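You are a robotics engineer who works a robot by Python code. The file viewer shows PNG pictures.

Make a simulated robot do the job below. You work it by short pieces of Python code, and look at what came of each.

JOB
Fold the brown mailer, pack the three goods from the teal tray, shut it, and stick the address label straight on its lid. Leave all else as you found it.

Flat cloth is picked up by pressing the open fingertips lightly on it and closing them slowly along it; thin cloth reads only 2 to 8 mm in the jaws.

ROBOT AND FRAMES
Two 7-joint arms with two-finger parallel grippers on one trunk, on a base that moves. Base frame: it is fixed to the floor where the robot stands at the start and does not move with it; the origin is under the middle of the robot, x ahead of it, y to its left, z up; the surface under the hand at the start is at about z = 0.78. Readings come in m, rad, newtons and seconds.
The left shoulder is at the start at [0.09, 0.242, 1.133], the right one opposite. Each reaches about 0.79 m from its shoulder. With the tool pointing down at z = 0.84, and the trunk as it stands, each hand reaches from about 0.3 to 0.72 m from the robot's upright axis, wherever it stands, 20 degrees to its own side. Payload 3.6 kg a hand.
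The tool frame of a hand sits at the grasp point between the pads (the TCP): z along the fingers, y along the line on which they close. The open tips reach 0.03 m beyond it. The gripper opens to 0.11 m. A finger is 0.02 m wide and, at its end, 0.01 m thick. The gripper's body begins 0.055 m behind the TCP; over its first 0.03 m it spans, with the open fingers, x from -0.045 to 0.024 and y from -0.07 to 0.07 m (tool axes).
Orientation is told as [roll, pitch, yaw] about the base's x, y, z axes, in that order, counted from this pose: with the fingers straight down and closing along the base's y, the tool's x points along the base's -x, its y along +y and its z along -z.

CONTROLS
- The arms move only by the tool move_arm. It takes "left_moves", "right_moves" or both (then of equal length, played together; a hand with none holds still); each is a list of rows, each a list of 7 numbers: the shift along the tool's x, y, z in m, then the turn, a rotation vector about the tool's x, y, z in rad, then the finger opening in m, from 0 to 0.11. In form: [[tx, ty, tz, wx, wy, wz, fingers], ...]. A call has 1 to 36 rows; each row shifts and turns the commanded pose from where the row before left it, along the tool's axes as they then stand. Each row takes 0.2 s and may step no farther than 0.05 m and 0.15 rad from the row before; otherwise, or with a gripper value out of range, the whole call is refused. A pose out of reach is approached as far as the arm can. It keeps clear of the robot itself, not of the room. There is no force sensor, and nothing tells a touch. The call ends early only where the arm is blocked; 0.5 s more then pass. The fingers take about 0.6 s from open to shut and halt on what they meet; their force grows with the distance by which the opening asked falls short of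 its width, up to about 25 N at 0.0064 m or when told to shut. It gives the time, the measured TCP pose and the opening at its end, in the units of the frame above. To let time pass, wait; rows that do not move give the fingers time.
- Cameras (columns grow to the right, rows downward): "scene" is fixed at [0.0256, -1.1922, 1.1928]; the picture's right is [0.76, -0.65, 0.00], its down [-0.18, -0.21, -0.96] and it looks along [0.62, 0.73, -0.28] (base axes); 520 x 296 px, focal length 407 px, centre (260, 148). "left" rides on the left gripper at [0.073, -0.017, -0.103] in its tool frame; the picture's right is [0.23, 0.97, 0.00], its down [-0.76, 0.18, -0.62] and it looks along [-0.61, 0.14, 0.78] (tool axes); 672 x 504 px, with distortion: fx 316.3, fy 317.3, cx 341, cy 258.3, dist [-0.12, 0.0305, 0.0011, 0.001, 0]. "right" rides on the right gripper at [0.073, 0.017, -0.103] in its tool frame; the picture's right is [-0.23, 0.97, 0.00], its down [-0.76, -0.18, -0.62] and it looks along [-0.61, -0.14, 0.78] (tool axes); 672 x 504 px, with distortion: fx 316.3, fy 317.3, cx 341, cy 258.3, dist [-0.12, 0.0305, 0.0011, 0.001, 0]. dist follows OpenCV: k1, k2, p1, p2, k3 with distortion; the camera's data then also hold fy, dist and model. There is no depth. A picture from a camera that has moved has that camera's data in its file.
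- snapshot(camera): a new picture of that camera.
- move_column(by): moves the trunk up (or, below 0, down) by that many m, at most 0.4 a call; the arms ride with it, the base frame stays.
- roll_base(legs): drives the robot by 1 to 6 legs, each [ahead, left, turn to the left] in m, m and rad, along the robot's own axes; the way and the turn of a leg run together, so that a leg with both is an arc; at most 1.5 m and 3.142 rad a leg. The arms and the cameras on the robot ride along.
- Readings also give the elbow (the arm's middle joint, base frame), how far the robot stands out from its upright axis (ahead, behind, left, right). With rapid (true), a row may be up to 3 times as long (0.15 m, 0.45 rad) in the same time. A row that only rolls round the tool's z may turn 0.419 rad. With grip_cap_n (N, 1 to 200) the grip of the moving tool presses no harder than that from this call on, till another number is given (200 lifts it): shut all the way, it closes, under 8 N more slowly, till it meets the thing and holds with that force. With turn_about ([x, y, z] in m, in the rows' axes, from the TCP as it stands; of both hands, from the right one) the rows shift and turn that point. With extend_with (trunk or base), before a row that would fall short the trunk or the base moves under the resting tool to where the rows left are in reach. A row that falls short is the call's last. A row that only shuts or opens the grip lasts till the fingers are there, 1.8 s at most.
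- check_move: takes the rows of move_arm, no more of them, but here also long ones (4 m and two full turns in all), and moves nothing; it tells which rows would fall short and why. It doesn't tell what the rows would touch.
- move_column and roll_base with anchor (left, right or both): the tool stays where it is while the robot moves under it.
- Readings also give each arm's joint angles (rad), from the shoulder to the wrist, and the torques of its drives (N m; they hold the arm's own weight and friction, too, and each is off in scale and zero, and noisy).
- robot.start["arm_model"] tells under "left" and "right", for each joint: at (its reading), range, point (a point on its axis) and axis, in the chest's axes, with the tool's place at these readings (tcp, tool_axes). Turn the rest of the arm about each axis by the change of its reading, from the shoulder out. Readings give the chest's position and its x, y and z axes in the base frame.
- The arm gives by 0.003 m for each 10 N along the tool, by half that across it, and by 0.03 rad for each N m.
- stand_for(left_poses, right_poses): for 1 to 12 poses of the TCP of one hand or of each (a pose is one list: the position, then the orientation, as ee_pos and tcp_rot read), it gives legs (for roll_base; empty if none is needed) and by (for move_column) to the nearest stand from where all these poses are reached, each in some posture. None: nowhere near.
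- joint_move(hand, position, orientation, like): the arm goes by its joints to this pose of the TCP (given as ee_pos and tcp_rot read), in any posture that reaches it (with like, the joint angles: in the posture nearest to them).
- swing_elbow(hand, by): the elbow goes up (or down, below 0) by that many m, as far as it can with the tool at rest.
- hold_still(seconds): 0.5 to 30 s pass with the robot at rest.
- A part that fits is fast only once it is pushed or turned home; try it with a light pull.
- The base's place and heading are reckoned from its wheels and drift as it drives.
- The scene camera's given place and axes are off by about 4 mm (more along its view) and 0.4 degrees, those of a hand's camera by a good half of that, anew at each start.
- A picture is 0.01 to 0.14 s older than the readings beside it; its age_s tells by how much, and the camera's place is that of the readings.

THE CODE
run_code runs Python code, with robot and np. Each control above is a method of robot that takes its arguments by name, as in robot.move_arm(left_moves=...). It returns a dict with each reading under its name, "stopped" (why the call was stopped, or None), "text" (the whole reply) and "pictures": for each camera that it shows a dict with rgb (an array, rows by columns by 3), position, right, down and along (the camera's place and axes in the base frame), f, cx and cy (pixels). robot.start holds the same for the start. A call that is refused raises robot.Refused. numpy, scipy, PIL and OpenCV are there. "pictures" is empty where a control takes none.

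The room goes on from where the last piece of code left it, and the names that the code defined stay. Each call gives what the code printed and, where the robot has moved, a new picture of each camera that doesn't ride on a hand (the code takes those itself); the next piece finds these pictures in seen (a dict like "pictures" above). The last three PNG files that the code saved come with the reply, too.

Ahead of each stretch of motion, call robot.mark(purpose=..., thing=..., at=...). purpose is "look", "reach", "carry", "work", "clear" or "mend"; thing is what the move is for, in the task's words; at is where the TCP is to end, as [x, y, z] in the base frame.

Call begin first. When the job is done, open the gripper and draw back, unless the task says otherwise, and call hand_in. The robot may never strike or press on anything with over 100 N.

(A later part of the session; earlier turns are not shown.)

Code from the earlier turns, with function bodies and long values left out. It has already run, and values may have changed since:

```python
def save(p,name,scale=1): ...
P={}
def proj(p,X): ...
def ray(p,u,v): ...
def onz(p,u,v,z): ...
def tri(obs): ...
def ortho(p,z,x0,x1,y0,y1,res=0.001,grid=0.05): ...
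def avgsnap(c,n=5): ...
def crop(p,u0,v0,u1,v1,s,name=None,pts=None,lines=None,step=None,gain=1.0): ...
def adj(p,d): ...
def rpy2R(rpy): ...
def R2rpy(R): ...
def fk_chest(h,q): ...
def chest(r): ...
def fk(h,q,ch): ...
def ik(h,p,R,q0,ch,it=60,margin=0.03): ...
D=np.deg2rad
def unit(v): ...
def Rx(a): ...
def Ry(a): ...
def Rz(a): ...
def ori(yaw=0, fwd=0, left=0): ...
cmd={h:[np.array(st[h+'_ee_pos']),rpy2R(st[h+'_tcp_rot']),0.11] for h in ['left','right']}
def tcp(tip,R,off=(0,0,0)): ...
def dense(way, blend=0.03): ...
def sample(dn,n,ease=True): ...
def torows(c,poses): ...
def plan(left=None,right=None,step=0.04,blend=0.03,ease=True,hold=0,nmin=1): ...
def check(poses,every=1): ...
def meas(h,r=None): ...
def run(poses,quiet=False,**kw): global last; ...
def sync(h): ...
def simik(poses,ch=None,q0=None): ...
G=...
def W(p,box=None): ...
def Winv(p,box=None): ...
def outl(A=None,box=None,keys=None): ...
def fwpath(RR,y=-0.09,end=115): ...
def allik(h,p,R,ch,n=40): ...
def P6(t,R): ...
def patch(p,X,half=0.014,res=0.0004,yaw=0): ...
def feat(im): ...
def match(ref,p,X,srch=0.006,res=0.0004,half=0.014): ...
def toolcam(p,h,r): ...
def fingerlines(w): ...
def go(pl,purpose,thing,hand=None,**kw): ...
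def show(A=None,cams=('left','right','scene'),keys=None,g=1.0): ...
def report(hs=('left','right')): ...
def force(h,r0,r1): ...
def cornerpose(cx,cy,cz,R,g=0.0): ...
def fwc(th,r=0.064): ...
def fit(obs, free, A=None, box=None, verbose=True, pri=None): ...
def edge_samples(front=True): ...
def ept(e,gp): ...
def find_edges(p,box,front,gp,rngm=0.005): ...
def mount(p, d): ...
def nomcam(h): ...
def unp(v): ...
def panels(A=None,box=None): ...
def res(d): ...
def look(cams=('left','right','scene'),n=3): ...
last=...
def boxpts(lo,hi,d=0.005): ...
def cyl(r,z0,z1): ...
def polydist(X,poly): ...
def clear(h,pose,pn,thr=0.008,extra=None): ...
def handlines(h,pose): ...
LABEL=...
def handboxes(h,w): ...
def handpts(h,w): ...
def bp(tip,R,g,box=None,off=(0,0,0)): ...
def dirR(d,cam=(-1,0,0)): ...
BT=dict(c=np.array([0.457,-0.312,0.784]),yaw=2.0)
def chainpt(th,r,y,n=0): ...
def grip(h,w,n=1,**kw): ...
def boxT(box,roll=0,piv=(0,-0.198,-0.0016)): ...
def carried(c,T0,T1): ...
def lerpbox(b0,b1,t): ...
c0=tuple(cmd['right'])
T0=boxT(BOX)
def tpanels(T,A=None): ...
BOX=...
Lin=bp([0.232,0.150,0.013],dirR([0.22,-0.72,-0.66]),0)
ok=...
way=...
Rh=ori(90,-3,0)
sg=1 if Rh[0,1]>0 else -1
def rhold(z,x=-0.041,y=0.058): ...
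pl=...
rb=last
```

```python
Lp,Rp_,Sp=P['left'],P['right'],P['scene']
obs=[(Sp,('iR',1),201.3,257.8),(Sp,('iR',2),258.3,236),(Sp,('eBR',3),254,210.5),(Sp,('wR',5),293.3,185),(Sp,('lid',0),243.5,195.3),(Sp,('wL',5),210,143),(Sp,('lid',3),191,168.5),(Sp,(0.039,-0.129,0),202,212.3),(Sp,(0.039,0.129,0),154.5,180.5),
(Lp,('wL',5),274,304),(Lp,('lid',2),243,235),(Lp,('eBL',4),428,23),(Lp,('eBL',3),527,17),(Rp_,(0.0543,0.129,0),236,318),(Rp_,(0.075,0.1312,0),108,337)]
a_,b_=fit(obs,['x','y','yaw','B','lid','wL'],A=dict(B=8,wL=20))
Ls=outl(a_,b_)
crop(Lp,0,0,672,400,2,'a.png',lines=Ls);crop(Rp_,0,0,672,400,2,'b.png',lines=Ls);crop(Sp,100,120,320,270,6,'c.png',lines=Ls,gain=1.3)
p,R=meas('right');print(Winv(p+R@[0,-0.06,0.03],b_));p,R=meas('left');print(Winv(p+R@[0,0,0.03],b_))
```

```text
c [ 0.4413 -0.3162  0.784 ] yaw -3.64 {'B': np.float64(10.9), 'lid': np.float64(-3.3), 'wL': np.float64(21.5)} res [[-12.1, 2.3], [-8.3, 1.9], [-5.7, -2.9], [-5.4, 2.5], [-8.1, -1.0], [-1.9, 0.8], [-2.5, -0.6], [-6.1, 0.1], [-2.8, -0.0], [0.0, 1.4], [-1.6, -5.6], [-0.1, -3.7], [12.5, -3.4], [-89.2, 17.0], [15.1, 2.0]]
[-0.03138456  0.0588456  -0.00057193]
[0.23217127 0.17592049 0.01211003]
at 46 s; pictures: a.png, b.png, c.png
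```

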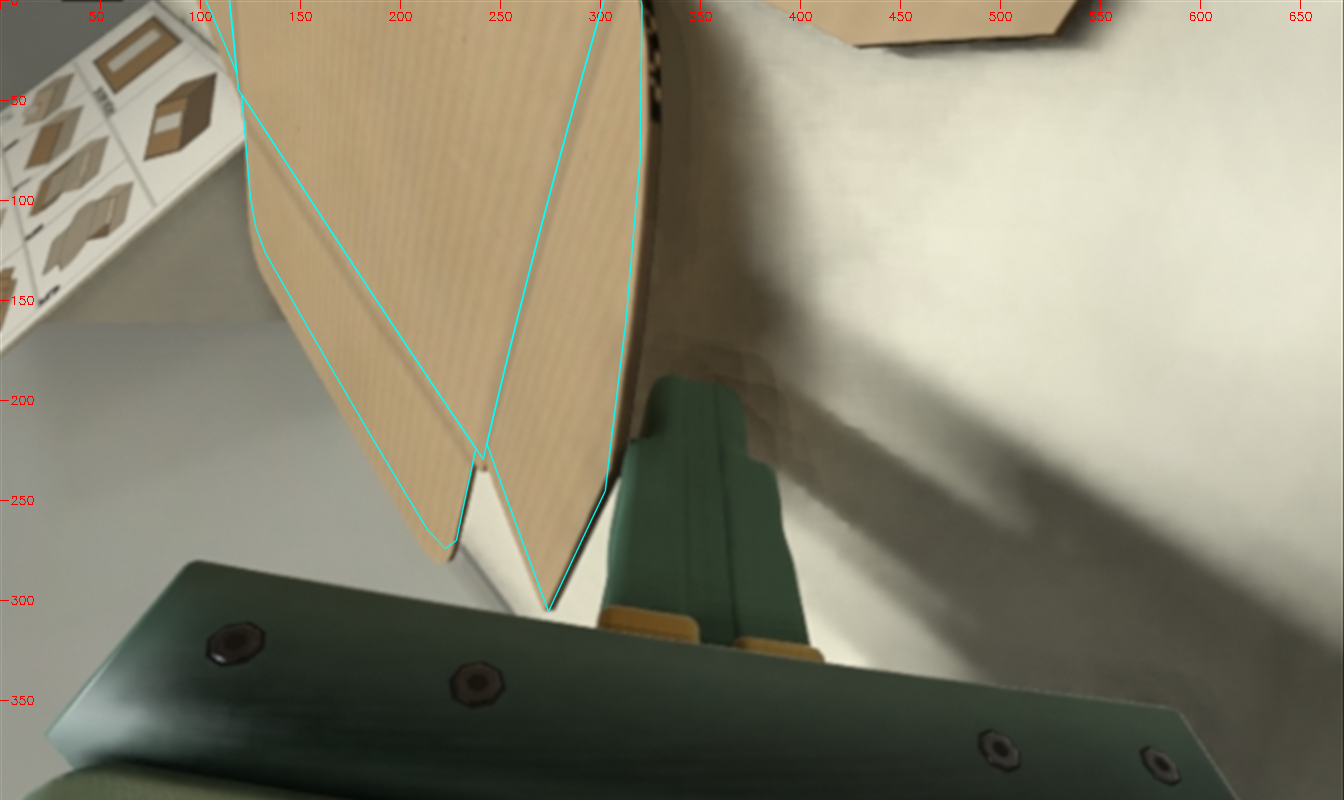

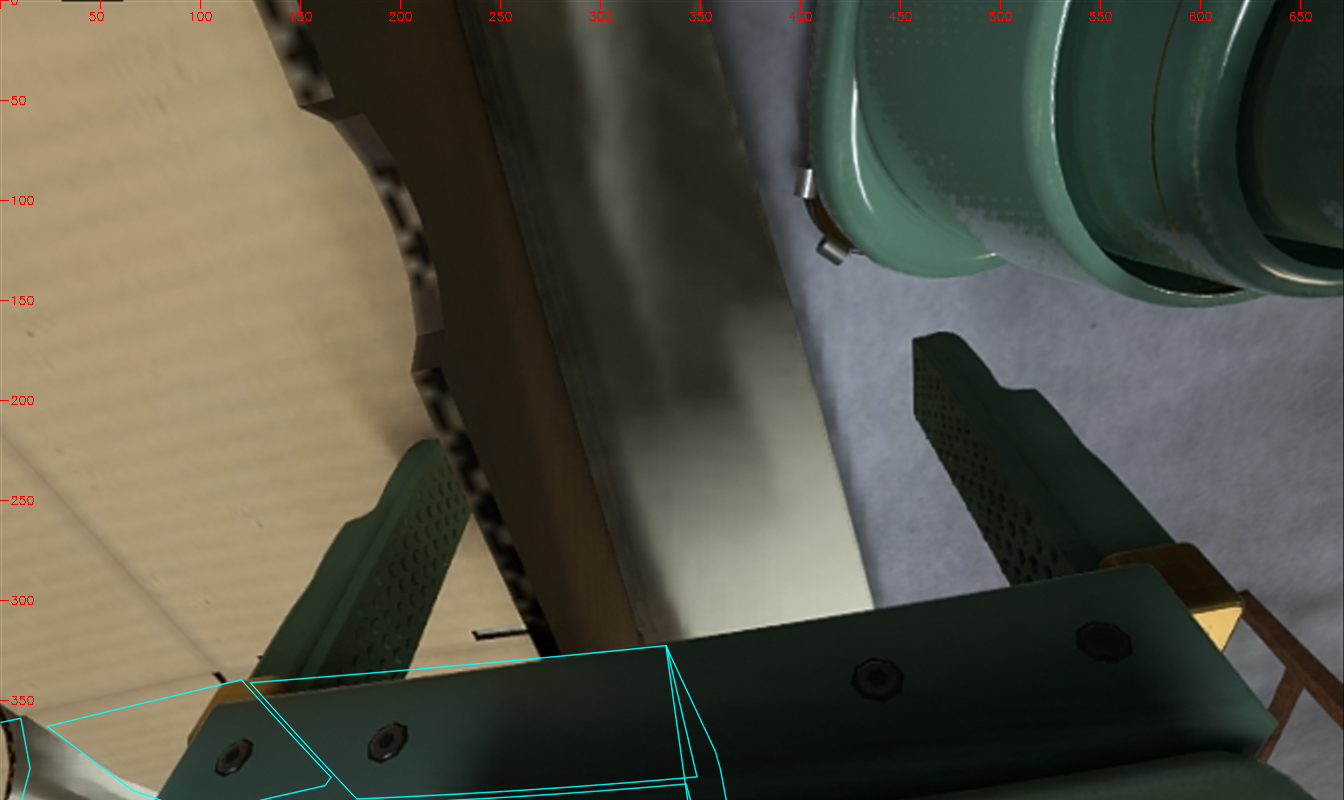

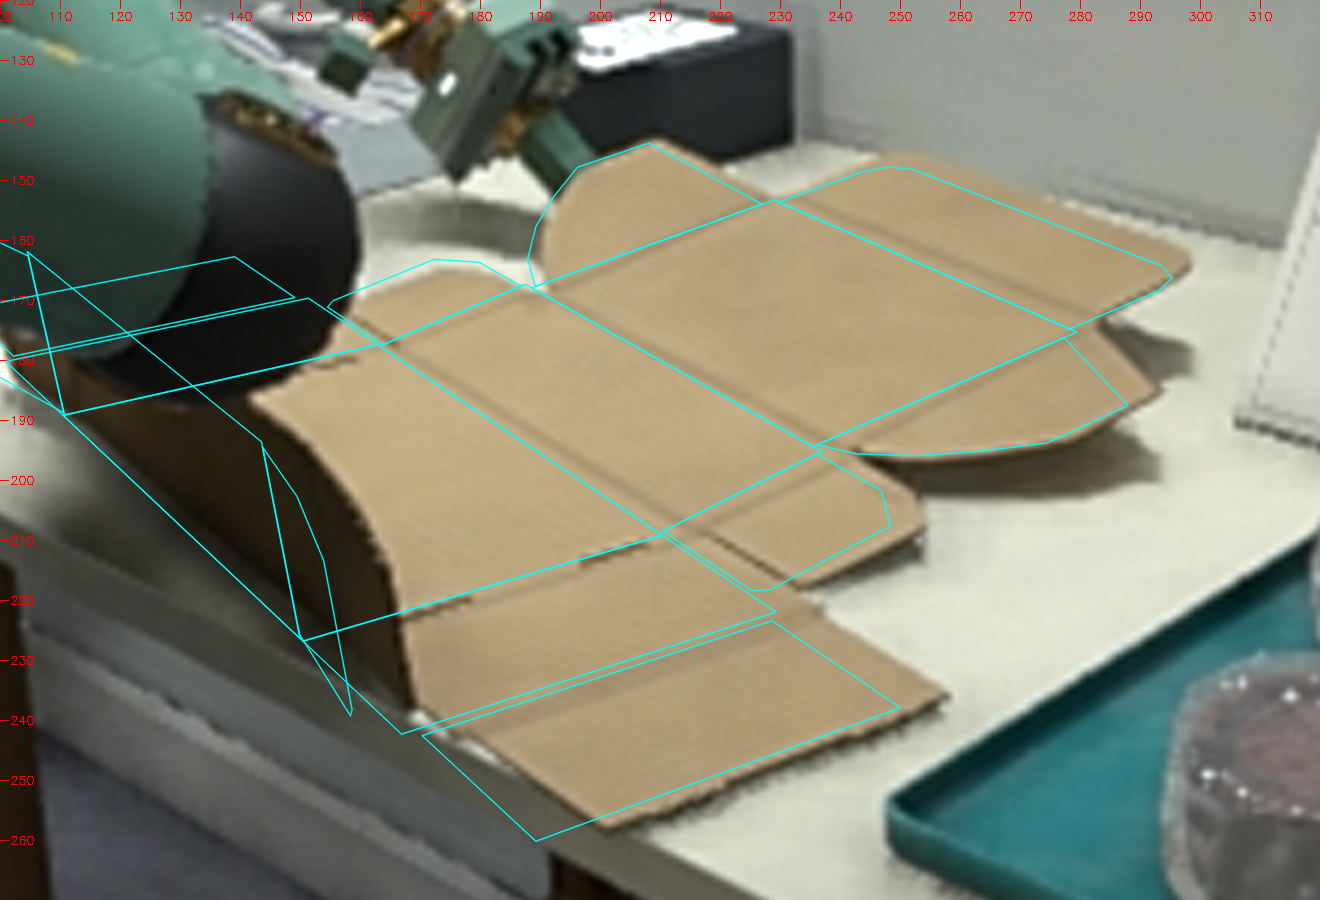

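```python
obs[-2]=(Rp_,(-0.0237,0.129,0),236,318)
a_,b_=fit(obs,['x','y','yaw','B','lid','wL'],A=dict(B=8,wL=20))
Ls=outl(a_,b_)
crop(Lp,0,0,672,400,2,'a.png',lines=Ls);crop(Sp,100,120,320,270,6,'c.png',lines=Ls,gain=1.3)
p,R=meas('right');print(Winv(p+R@[0,-0.06,0.03],b_));p,R=meas('left');print(Winv(p+R@[0,0,0.03],b_))
```

```text
c [ 0.4501 -0.3266  0.784 ] yaw -1.44 {'B': np.float64(5.4), 'lid': np.float64(5.2), 'wL': np.float64(23.0)} res [[1.1, 1.5], [1.8, 0.2], [1.6, -1.9], [-0.5, 1.7], [-2.3, 0.9], [-1.7, 0.9], [-0.0, 1.8], [1.0, -0.3], [-0.1, 0.5], [-0.1, 0.1], [-0.2, -0.1], [-0.7, 3.5], [-0.6, -0.3], [5.3, -2.8], [4.3, -3.8]]
[-0.03815924  0.07014906 -0.00057193]
[0.22969612 0.17702145 0.01211003]
at 46 s; pictures: a.png, c.png
```

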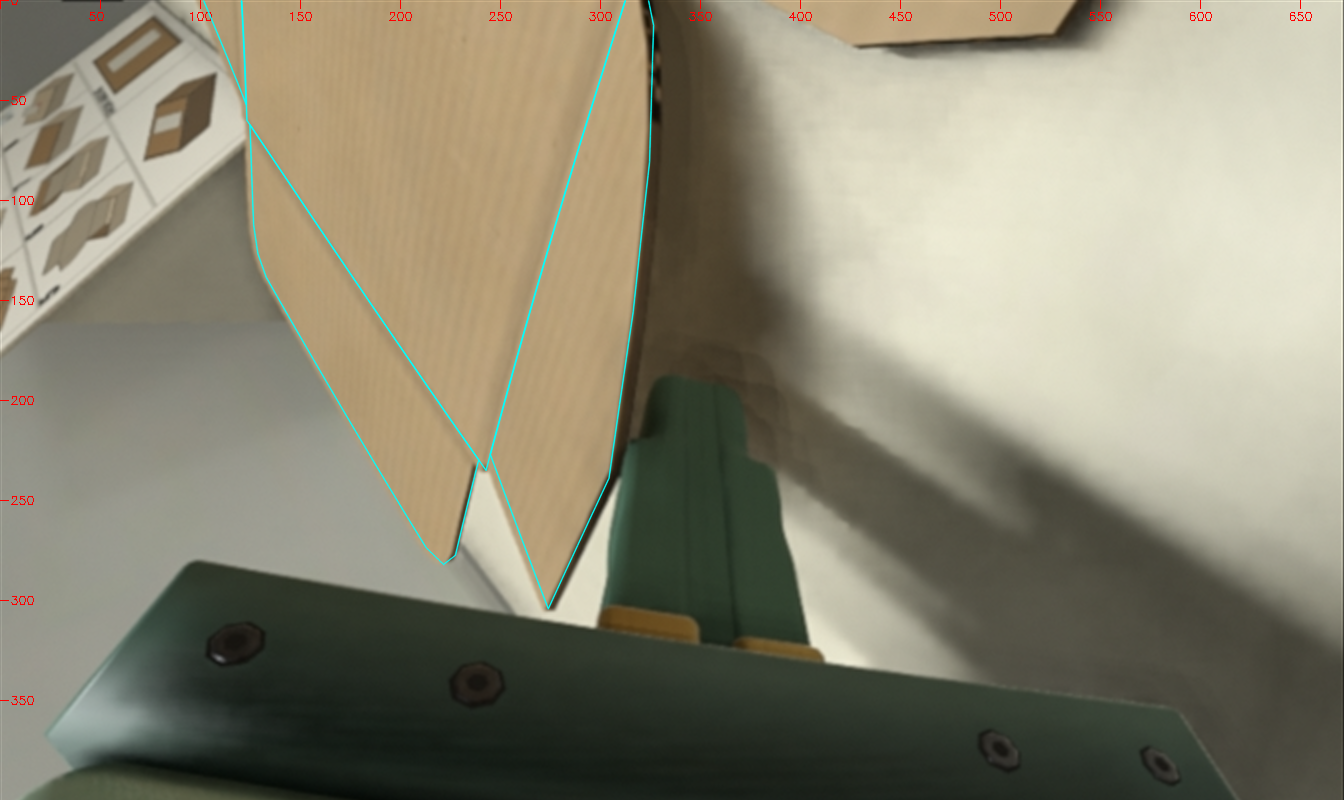

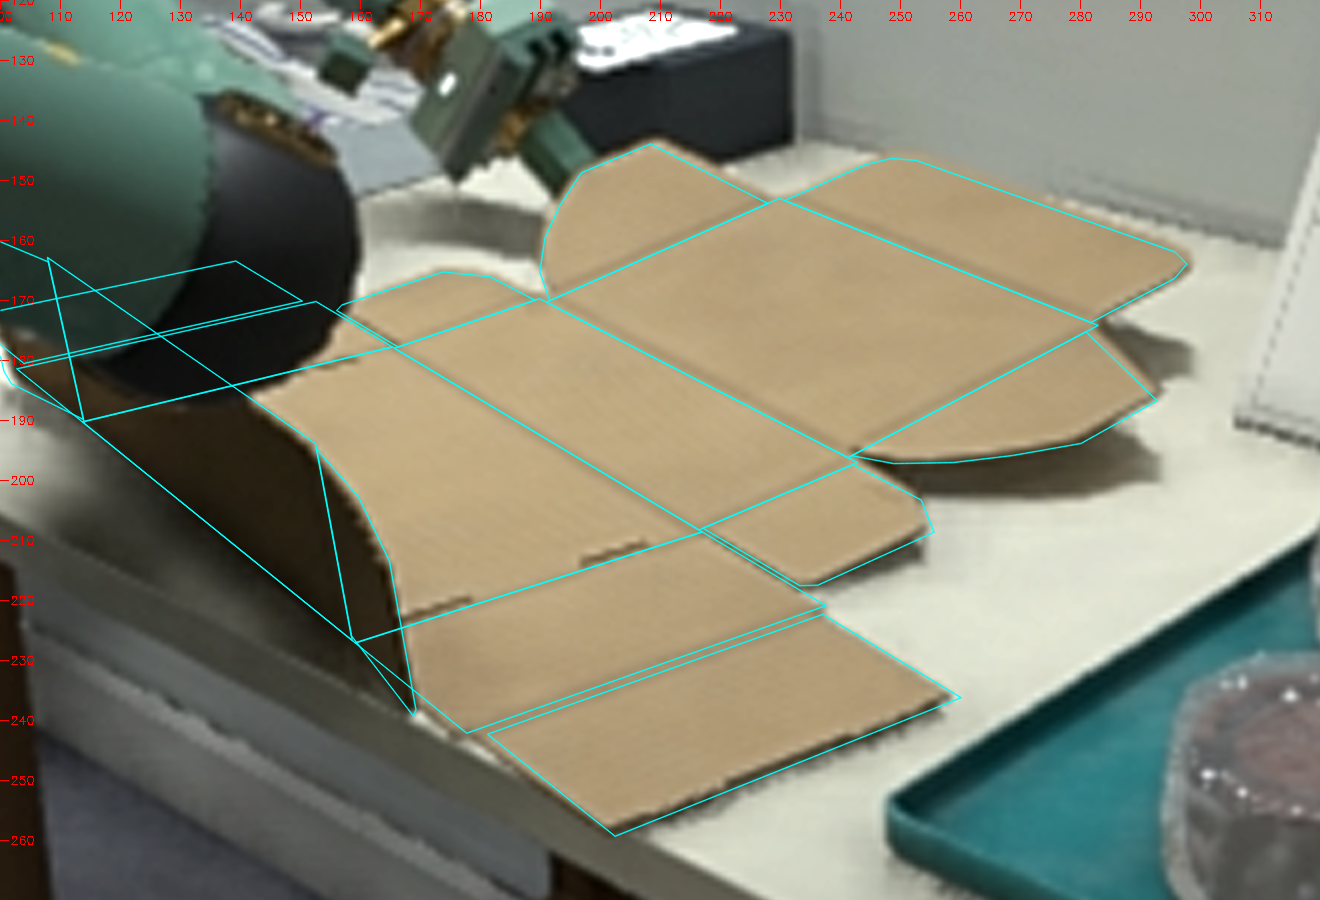

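```python
BOX=dict(c=np.array([0.4495,-0.3255,0.784]),yaw=-1.4)
way=[bp(chainpt(16,0.162,0.168),dirR([0.2,-0.87,-0.45]),0),bp(chainpt(30,0.162,0.150),dirR([0.15,-0.94,-0.30]),0),bp(chainpt(45,0.160,0.140),dirR([0.05,-0.975,-0.2]),0),bp(chainpt(60,0.152,0.135),dirR([-0.12,-0.98,-0.16]),0)]
pl=plan(left=way,step=0.018,blend=0.012)
print([clear('left',q,{},0.02,LABEL) for q in pl['left']])
if go(pl,'work','back wall and lid of the brown mailer'):
    report(['right']);show(dict(B=60,lid=10,wL=10))
```

```text
[{'fP-table': 9, 'fM-table': 16}, {'fP-table': 15}, {}, {}, {}, {}, {}, {}, {}, {}, {}, {}, {}, {}, {}]
15 rows: every row is in reach
t 50.2
left tip(box) [0.1515 0.1332 0.1317] err mm [ 0.4 -1.8  0.1] rot [-0.  -0.3 -0. ] w 0.0 q [ 0.92  0.7  -0.56  1.11  2.8  -1.72  0.58] tau [18.3  6.6  0.5  4.8  0.8  0.4 -0.2] elb [0.35 0.08 0.96]
right tip(box) [-0.097   0.0659  0.0006] err mm [-1.   0.3  8. ] rot [ 0.1 -1.9 -0.3] w 0.1094 q [ 1.19 -0.1  -1.47  1.64  1.78 -2.18  0.61] tau [ 7.1 -1.1  1.4  0.8  0.8  0.5 -0. ] elb [ 0.3  -0.54  0.97]
at 50 s; pictures: scene, a.png, b.png, c.png
```

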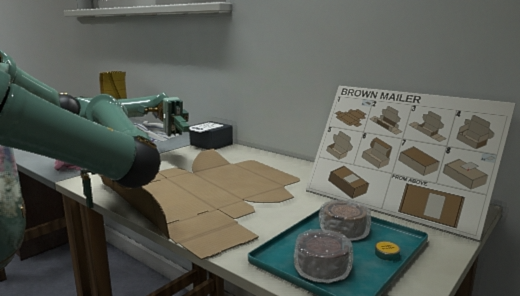

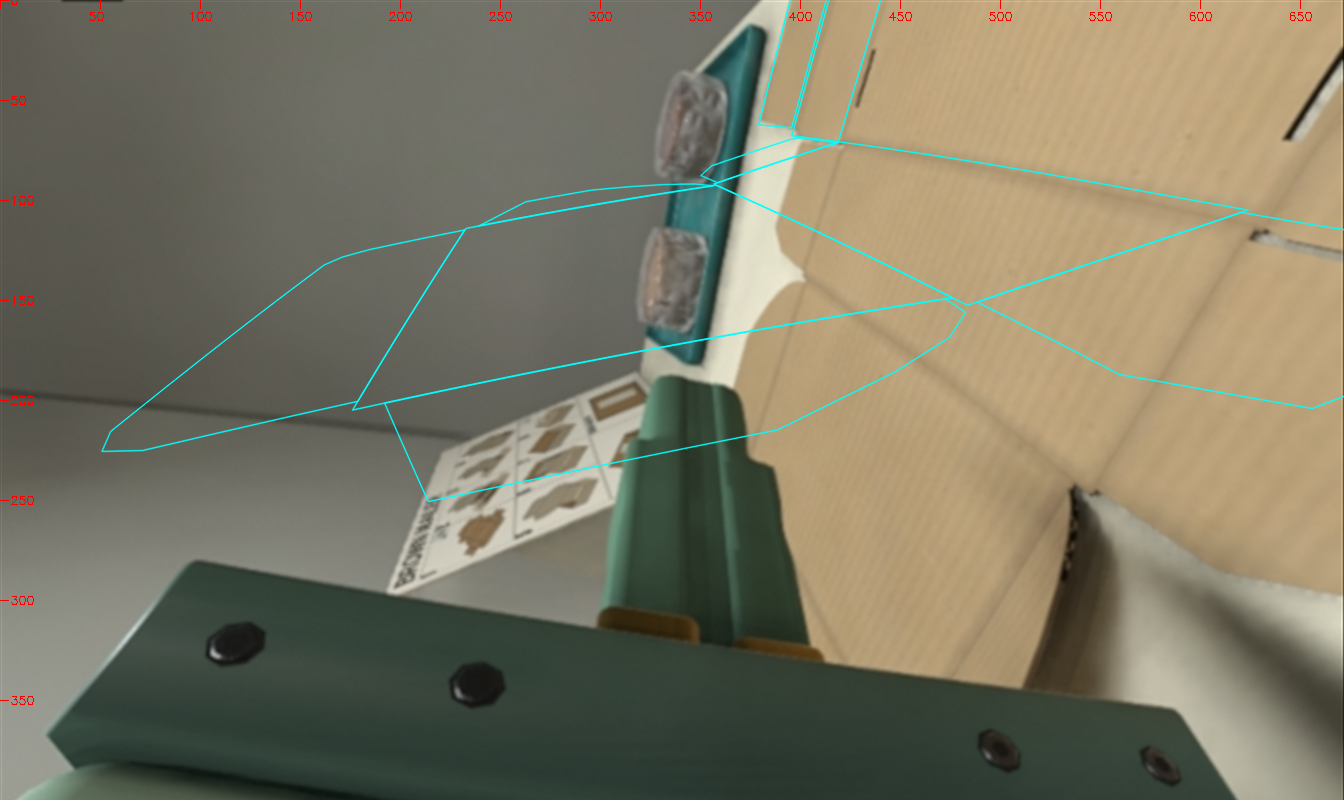

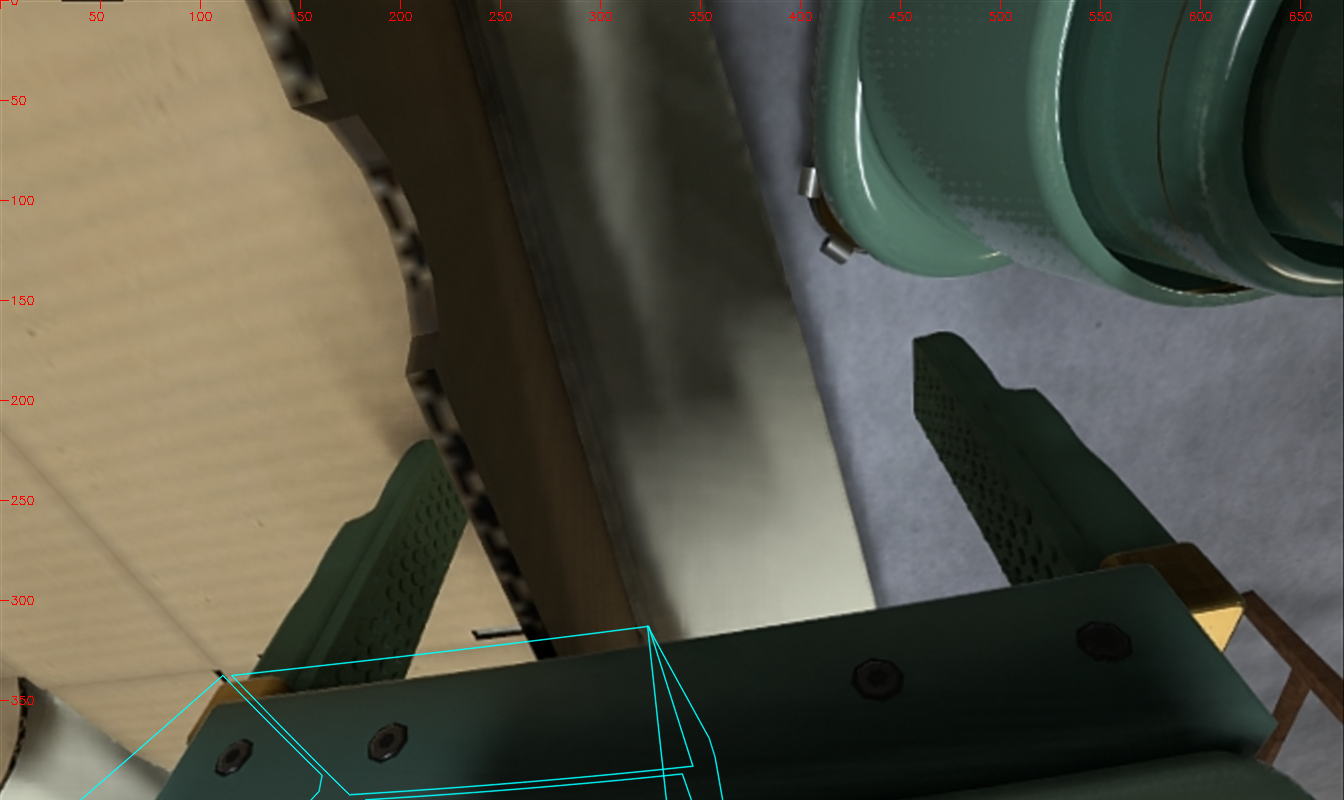

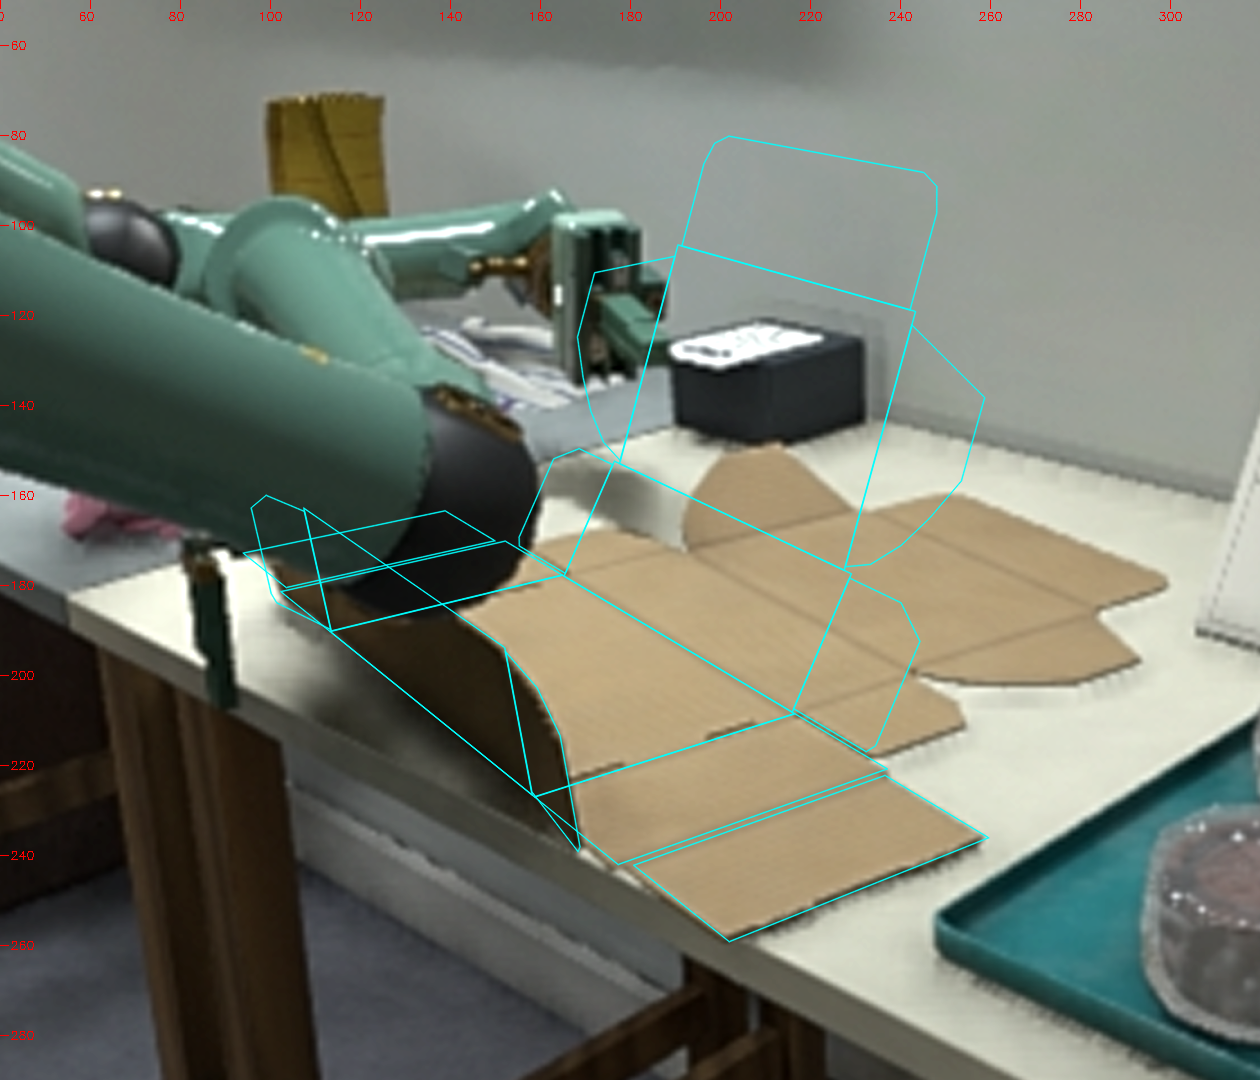

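```python
Lp,Rp_,Sp=P['left'],P['right'],P['scene']
obs=[(Sp,('iR',1),202,259),(Sp,('iR',2),259.3,236),(Sp,('wR',5),293.5,196.7),(Sp,('wL',5),213.5,148.7),(Sp,('wL',4),201.5,150.3),(Lp,(0.0543,0.129,0),645,69.5),(Lp,('lid',3),537,244),(Lp,(0.075,0.1312,0),626,117),(Lp,('lid',0),403,139)]
a_,b_=fit(obs,['x','y','yaw','wL','B'],A=dict(wL=40))
crop(Lp,300,0,672,400,3,'a.png',lines=outl(a_,b_));crop(Sp,150,130,320,270,7,'c.png',lines=outl(a_,b_),gain=1.3)
def wingframe(B,lid,w,sy=1):
    o=np.array([G['a'],0,-0.0013]);u=np.array([np.cos(D(B)),0,np.sin(D(B))]);o=o+G['hb']*u
    L_=B+lid;u=np.array([np.cos(D(L_)),0,np.sin(D(L_))]);n=np.array([-np.sin(D(L_)),0,np.cos(D(L_))]);ey=np.array([0,sy,0.])
    return o+G['lw']*ey,u,np.cos(D(w))*ey+np.sin(D(w))*n
def wingpose(B,lid,w,d=0.018,g=0.0,s=0.078,gam=0):
    o,u,e=wingframe(B,lid,w);return bp(o+s*u+d*e,dirR(-(e*np.cos(D(gam))+u*np.sin(D(gam))),-u),g)
TR=[(0,0,58),(20,-5,55),(45,-14,48),(70,-18,38),(95,-20,22),(120,-24,6),(132,-27,0),(144,-34,-6)]
app=[wingpose(0,0,46,0.10,0.032),wingpose(0,0,44,0.048,0.028),wingpose(0,0,58,0.02,0.016)]
for t in TR: print(t,clear('left',wingpose(*t),{k:v for k,v in panels(dict(B=t[0],lid=t[1],wL=t[2],eBL=-20 if t[0]>130 else 0)).items() if k!='wL'},0.02,LABEL),clear('right',(*meas('right'),0.11),{k:v for k,v in panels(dict(B=t[0],lid=t[1])).items() if k in('lid','tuck','B')},0.02))
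for q in app: print(clear('left',q,panels(dict(wL=42)),0.02,LABEL))
pl=plan(left=app+[wingpose(*t) for t in TR]+[wingpose(120,-8,-20),wingpose(95,22,-30)],blend=0.005);check(pl);simik(pl)
```

```text
c [ 0.4532 -0.3217  0.784 ] yaw -2.0 {'wL': np.float64(36.6), 'B': np.float64(-0.6)} res [[-1.2, -1.0], [-0.5, -0.6], [-0.8, 0.3], [-0.7, -0.6], [-0.5, 0.1], [1.7, 1.0], [0.6, -0.6], [-2.6, -1.0], [-0.7, 1.5]]
(0, 0, 58) {'fP-lid': 17, 'fP-table': 10, 'fM-lid': 17, 'fM-table': 16} {'fP-table': 3, 'fM-table': 1}
(20, -5, 55) {'fP-lid': 17, 'fM-lid': 17} {'fP-table': 3, 'fM-table': 1}
(45, -14, 48) {'fP-lid': 17, 'fM-lid': 17} {'fP-table': 3, 'fM-table': 1}
(70, -18, 38) {'fP-lid': 18, 'fM-lid': 18} {'fP-table': 3, 'fM-table': 1}
(95, -20, 22) {'fP-lid': 18, 'fM-lid': 18} {'fP-table': 3, 'fM-table': 1}
(120, -24, 6) {'fP-lid': 18, 'fM-lid': 18} {'fP-table': 3, 'fM-table': 1}
(132, -27, 0) {'fP-lid': 18, 'fM-lid': 18} {'fP-table': 3, 'fM-table': 1}
(144, -34, -6) {'fP-lid': 18, 'fM-lid': 18} {'fP-table': 3, 'fM-table': 1, 'fM-lid': 19, 'body-lid': 11, 'wrist-lid': 17, 'wrist-tuck': 0}
{'body-label': 18}
{'fP-wL': 12, 'fP-table': 16, 'fM-wL': 15, 'body-label': 11}
{'fP-wL': 0, 'fP-table': 8, 'fM-wL': 12}
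32 rows: left hand would fall short: row 32 (row 32: joint 5 at its end (1 is at the shoulder); short by 0.008 m and 0.052 rad; another posture of the arm reaches the last pose; with extend_with the robot looks for a place from which the rows are in reach)
left worst 0.0175 min [ 0.11  0.52 -0.94  0.73  1.69 -2.35 -1.35] max [ 1.27  1.11 -0.02  1.99  2.83 -0.53  0.81] end [ 0.67  0.55 -0.09  1.45  2.83 -2.35 -0.83]
at 50 s; pictures: scene, a.png, c.png
```

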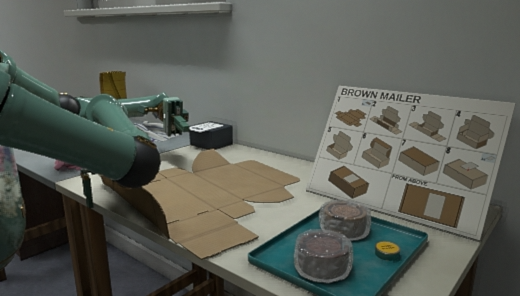

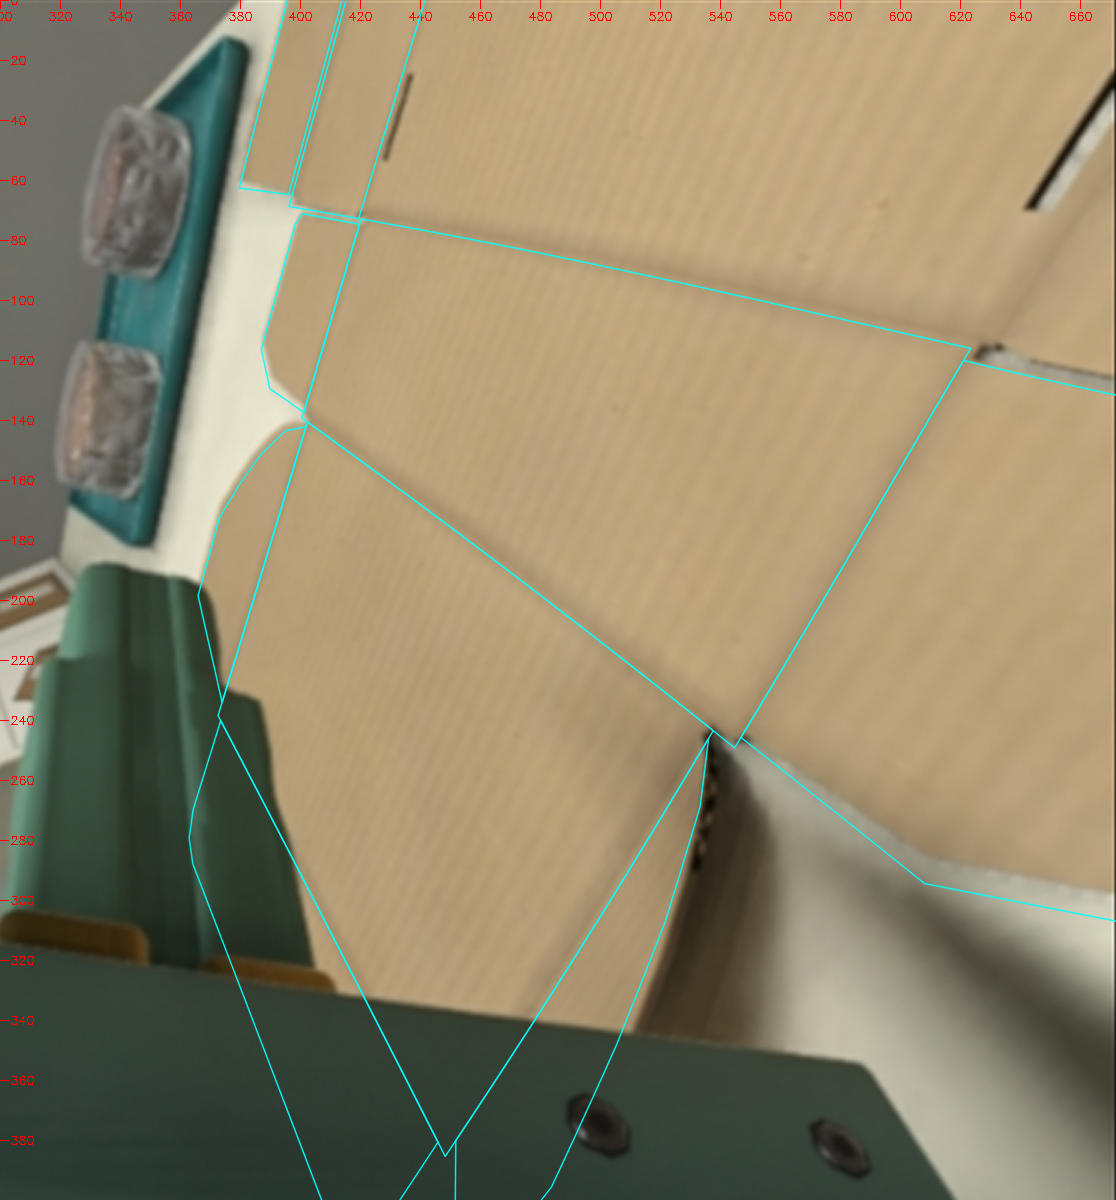

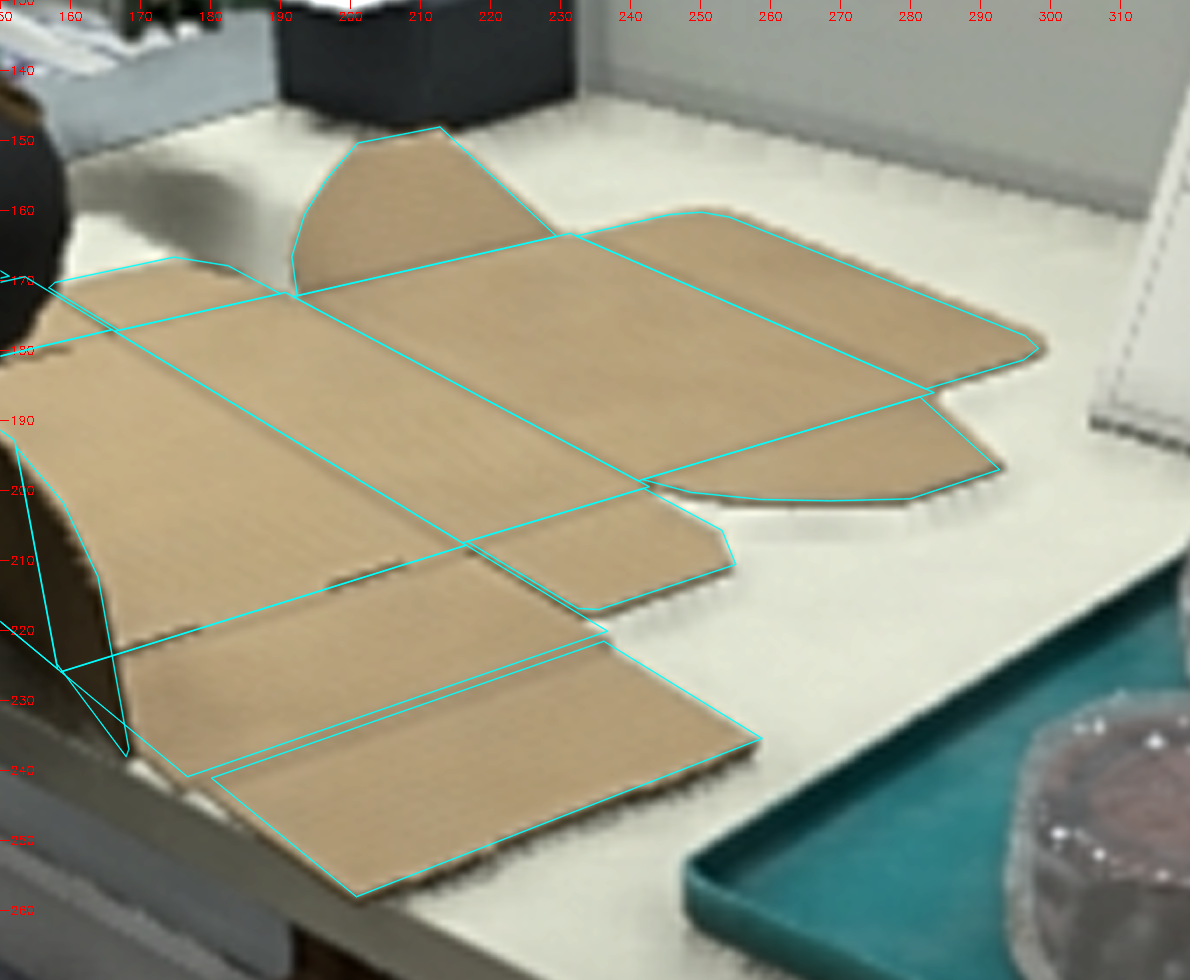

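```python
BOX=dict(c=np.array([0.4515,-0.3235,0.784]),yaw=-1.8)
GAM=-5
def wingpose(B,lid,w,d=0.018,g=0.0,s=0.08):
    o,u,e=wingframe(B,lid,w);return bp(o+s*u+d*e,dirR(-(e*np.cos(D(GAM))+u*np.sin(D(GAM))),-u),g)
pl=plan(left=[wingpose(0,0,44,0.115,0.03,s=0.07),wingpose(0,0,39,0.085,0.032),wingpose(0,0,39,0.05,0.03)],blend=0.015,step=0.03)
print([clear('left',q,panels(dict(wL=37)),0.018,LABEL) for q in pl['left']])
if go(pl,'mend','wing of the lid (pinch it after the slip)'): show(dict(wL=37),cams=('left','right'))
```

```text
[{}, {}, {}, {}, {}, {}, {}, {'body-label': 12}, {'fP-wL': 14, 'fM-wL': 17, 'body-label': 12}, {'fP-wL': 13, 'fP-table': 12, 'fM-wL': 16, 'body-label': 14}]
10 rows: every row is in reach
t 52.6
left tip(box) [0.2366 0.1626 0.0313] err mm [ 1.6 -0.9  1.2] rot [ 0.1 -0.1  0. ] w 0.0301 q [ 1.11  0.56 -0.6   0.78  2.16 -1.61  0.54] tau [20.2  5.7 -0.4  5.5  0.6  0.4 -0.1] elb [0.39 0.03 0.99]
at 53 s; pictures: scene, a.png, b.png
```

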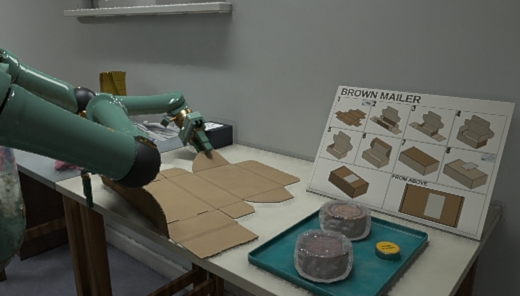

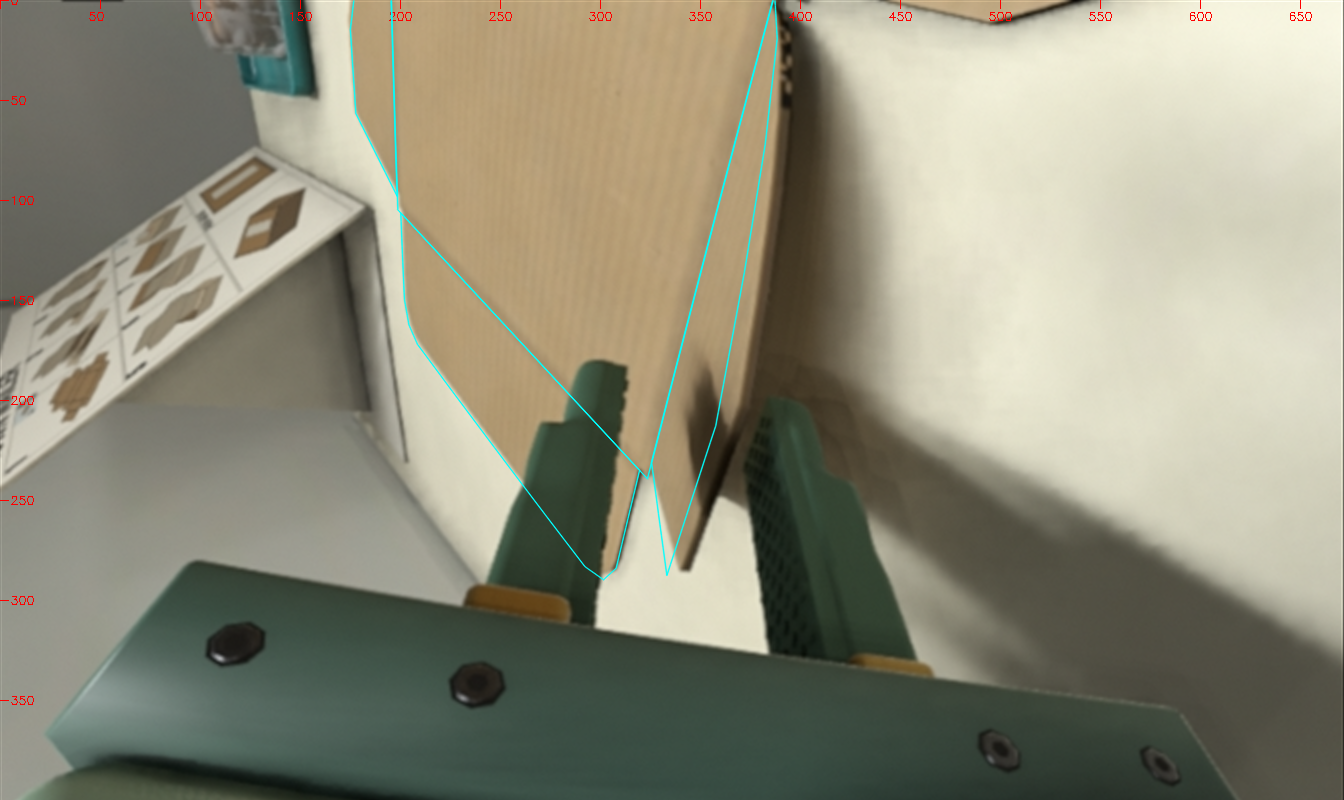

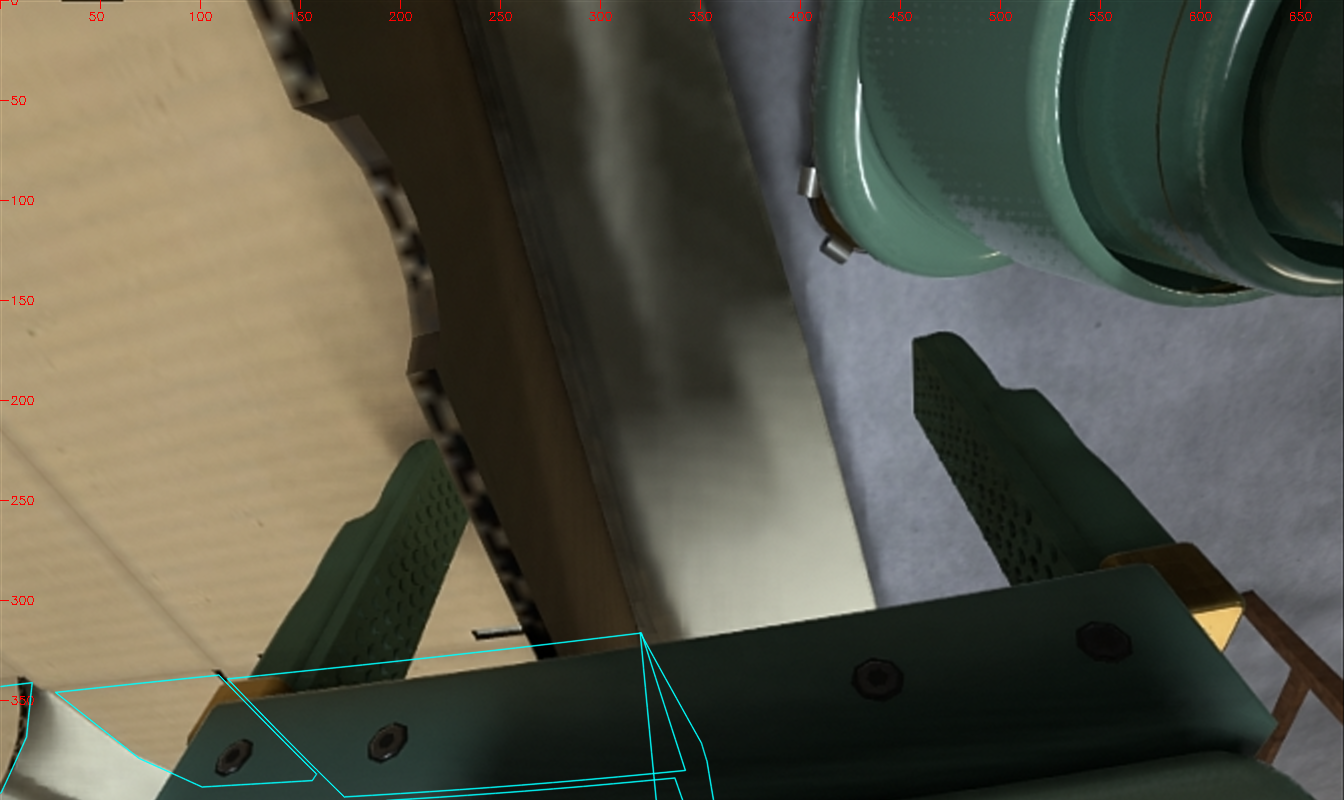

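```python
pl=plan(left=[wingpose(0,0,50,0.035,0.024),wingpose(0,0,58,0.019,0.016)],blend=0.008,step=0.015)
print([clear('left',q,{},0.006,LABEL) for q in pl['left']])
if go(pl,'mend','wing of the lid (pinch it after the slip)',quiet=True):
    grip('left',0.0);report(['right']);show(dict(wL=58),cams=('left',))
```

```text
[{}, {}, {}, {}, {}, {}, {}, {'fP-table': 6}]
8 rows: every row is in reach
t 55.4
left tip(box) [0.2345 0.1339 0.0154] err mm [-0.5 -0.5  0.5] rot [-0.3 -0.1 -0. ] w 0.0024 q [ 1.18  0.53 -0.79  0.95  1.87 -1.56  0.81] tau [19.6  5.1  0.1  3.3 -0.   0.1 -0.2] elb [0.4  0.02 0.99]
right tip(box) [-0.0993  0.0632  0.0006] err mm [-0.9  0.3  8. ] rot [ 0.1 -1.9 -0.3] w 0.1093 q [ 1.19 -0.1  -1.46  1.64  1.79 -2.19  0.61] tau [ 6.6 -0.6  1.3  1.1  1.   0.5  0. ] elb [ 0.3  -0.54  0.97]
at 55 s; pictures: scene, a.png
```

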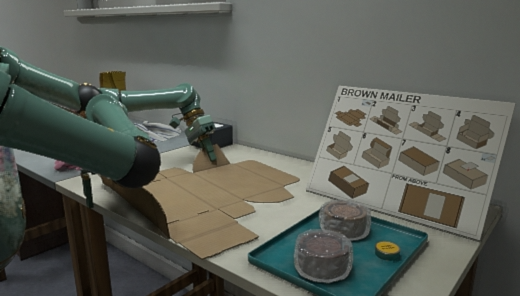

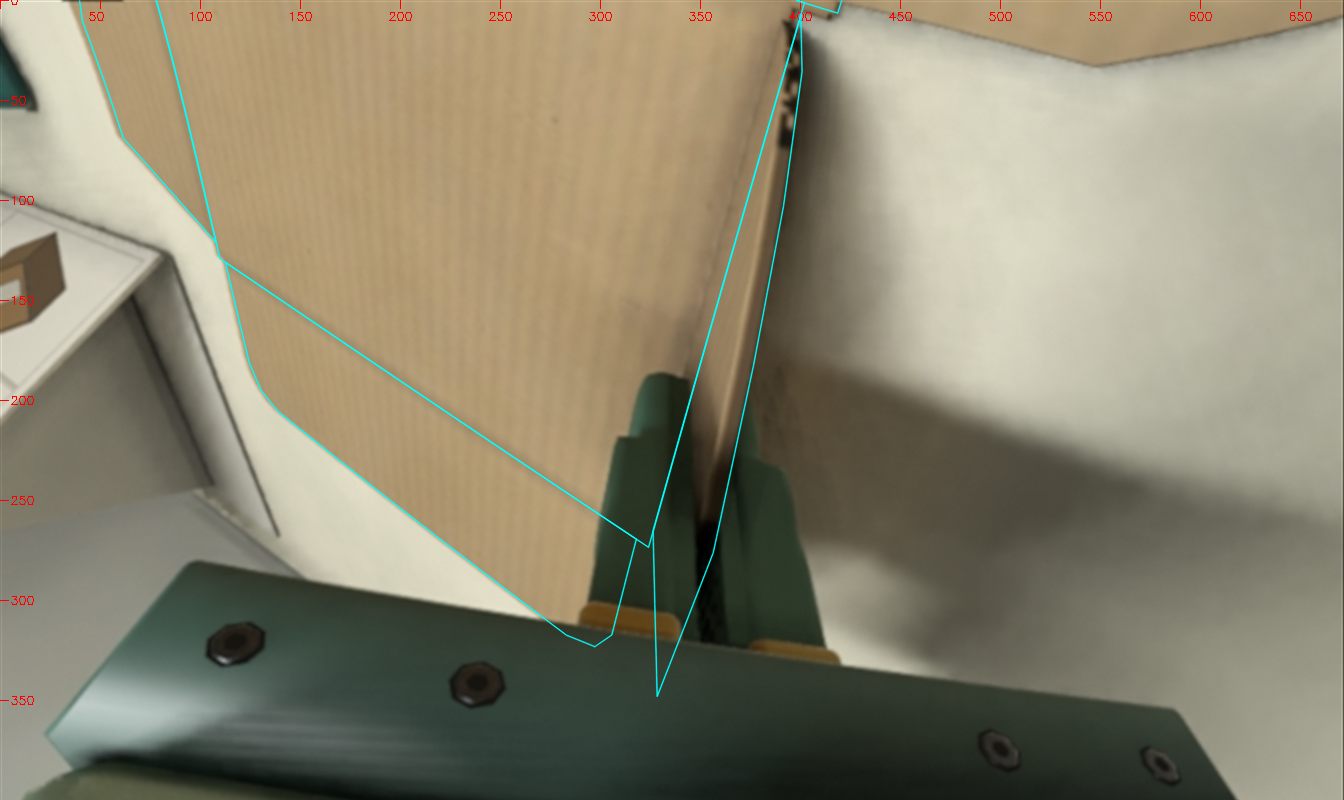

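```python
def trpath(TR,n=6,**kw):
    TR=np.array(TR,float);t=np.linspace(0,len(TR)-1,(len(TR)-1)*n+1)[1:]
    return [wingpose(*[np.interp(x,np.arange(len(TR)),TR[:,j]) for j in range(3)],d=0.019,**kw) for x in t]
pl=plan(left=trpath(TR[:5]),blend=0.004,step=0.03)
if go(pl,'work','back wall of the brown mailer'):
    report(['right']);show(dict(B=95,lid=-20,wL=22))
```

```text
17 rows: every row is in reach
t 59.1
left tip(box) [0.0829 0.1441 0.1581] err mm [0.6 1.8 0.5] rot [ 0.3 -1.4  1. ] w 0.0029 q [ 0.13  0.72  0.02  1.96  2.28 -0.89 -0.76] tau [ 8.1  7.6 -1.4  7.8  1.2 -0.3  0.4] elb [0.2  0.13 0.9 ]
right tip(box) [-0.0997  0.0634  0.0006] err mm [-1.2  0.5  8. ] rot [ 0.1 -1.8 -0.3] w 0.1088 q [ 1.19 -0.1  -1.47  1.64  1.79 -2.19  0.61] tau [ 6.8 -0.7  1.6  0.2  0.4  0.3 -0. ] elb [ 0.3  -0.54  0.97]
at 59 s; pictures: scene, a.png, b.png, c.png
```

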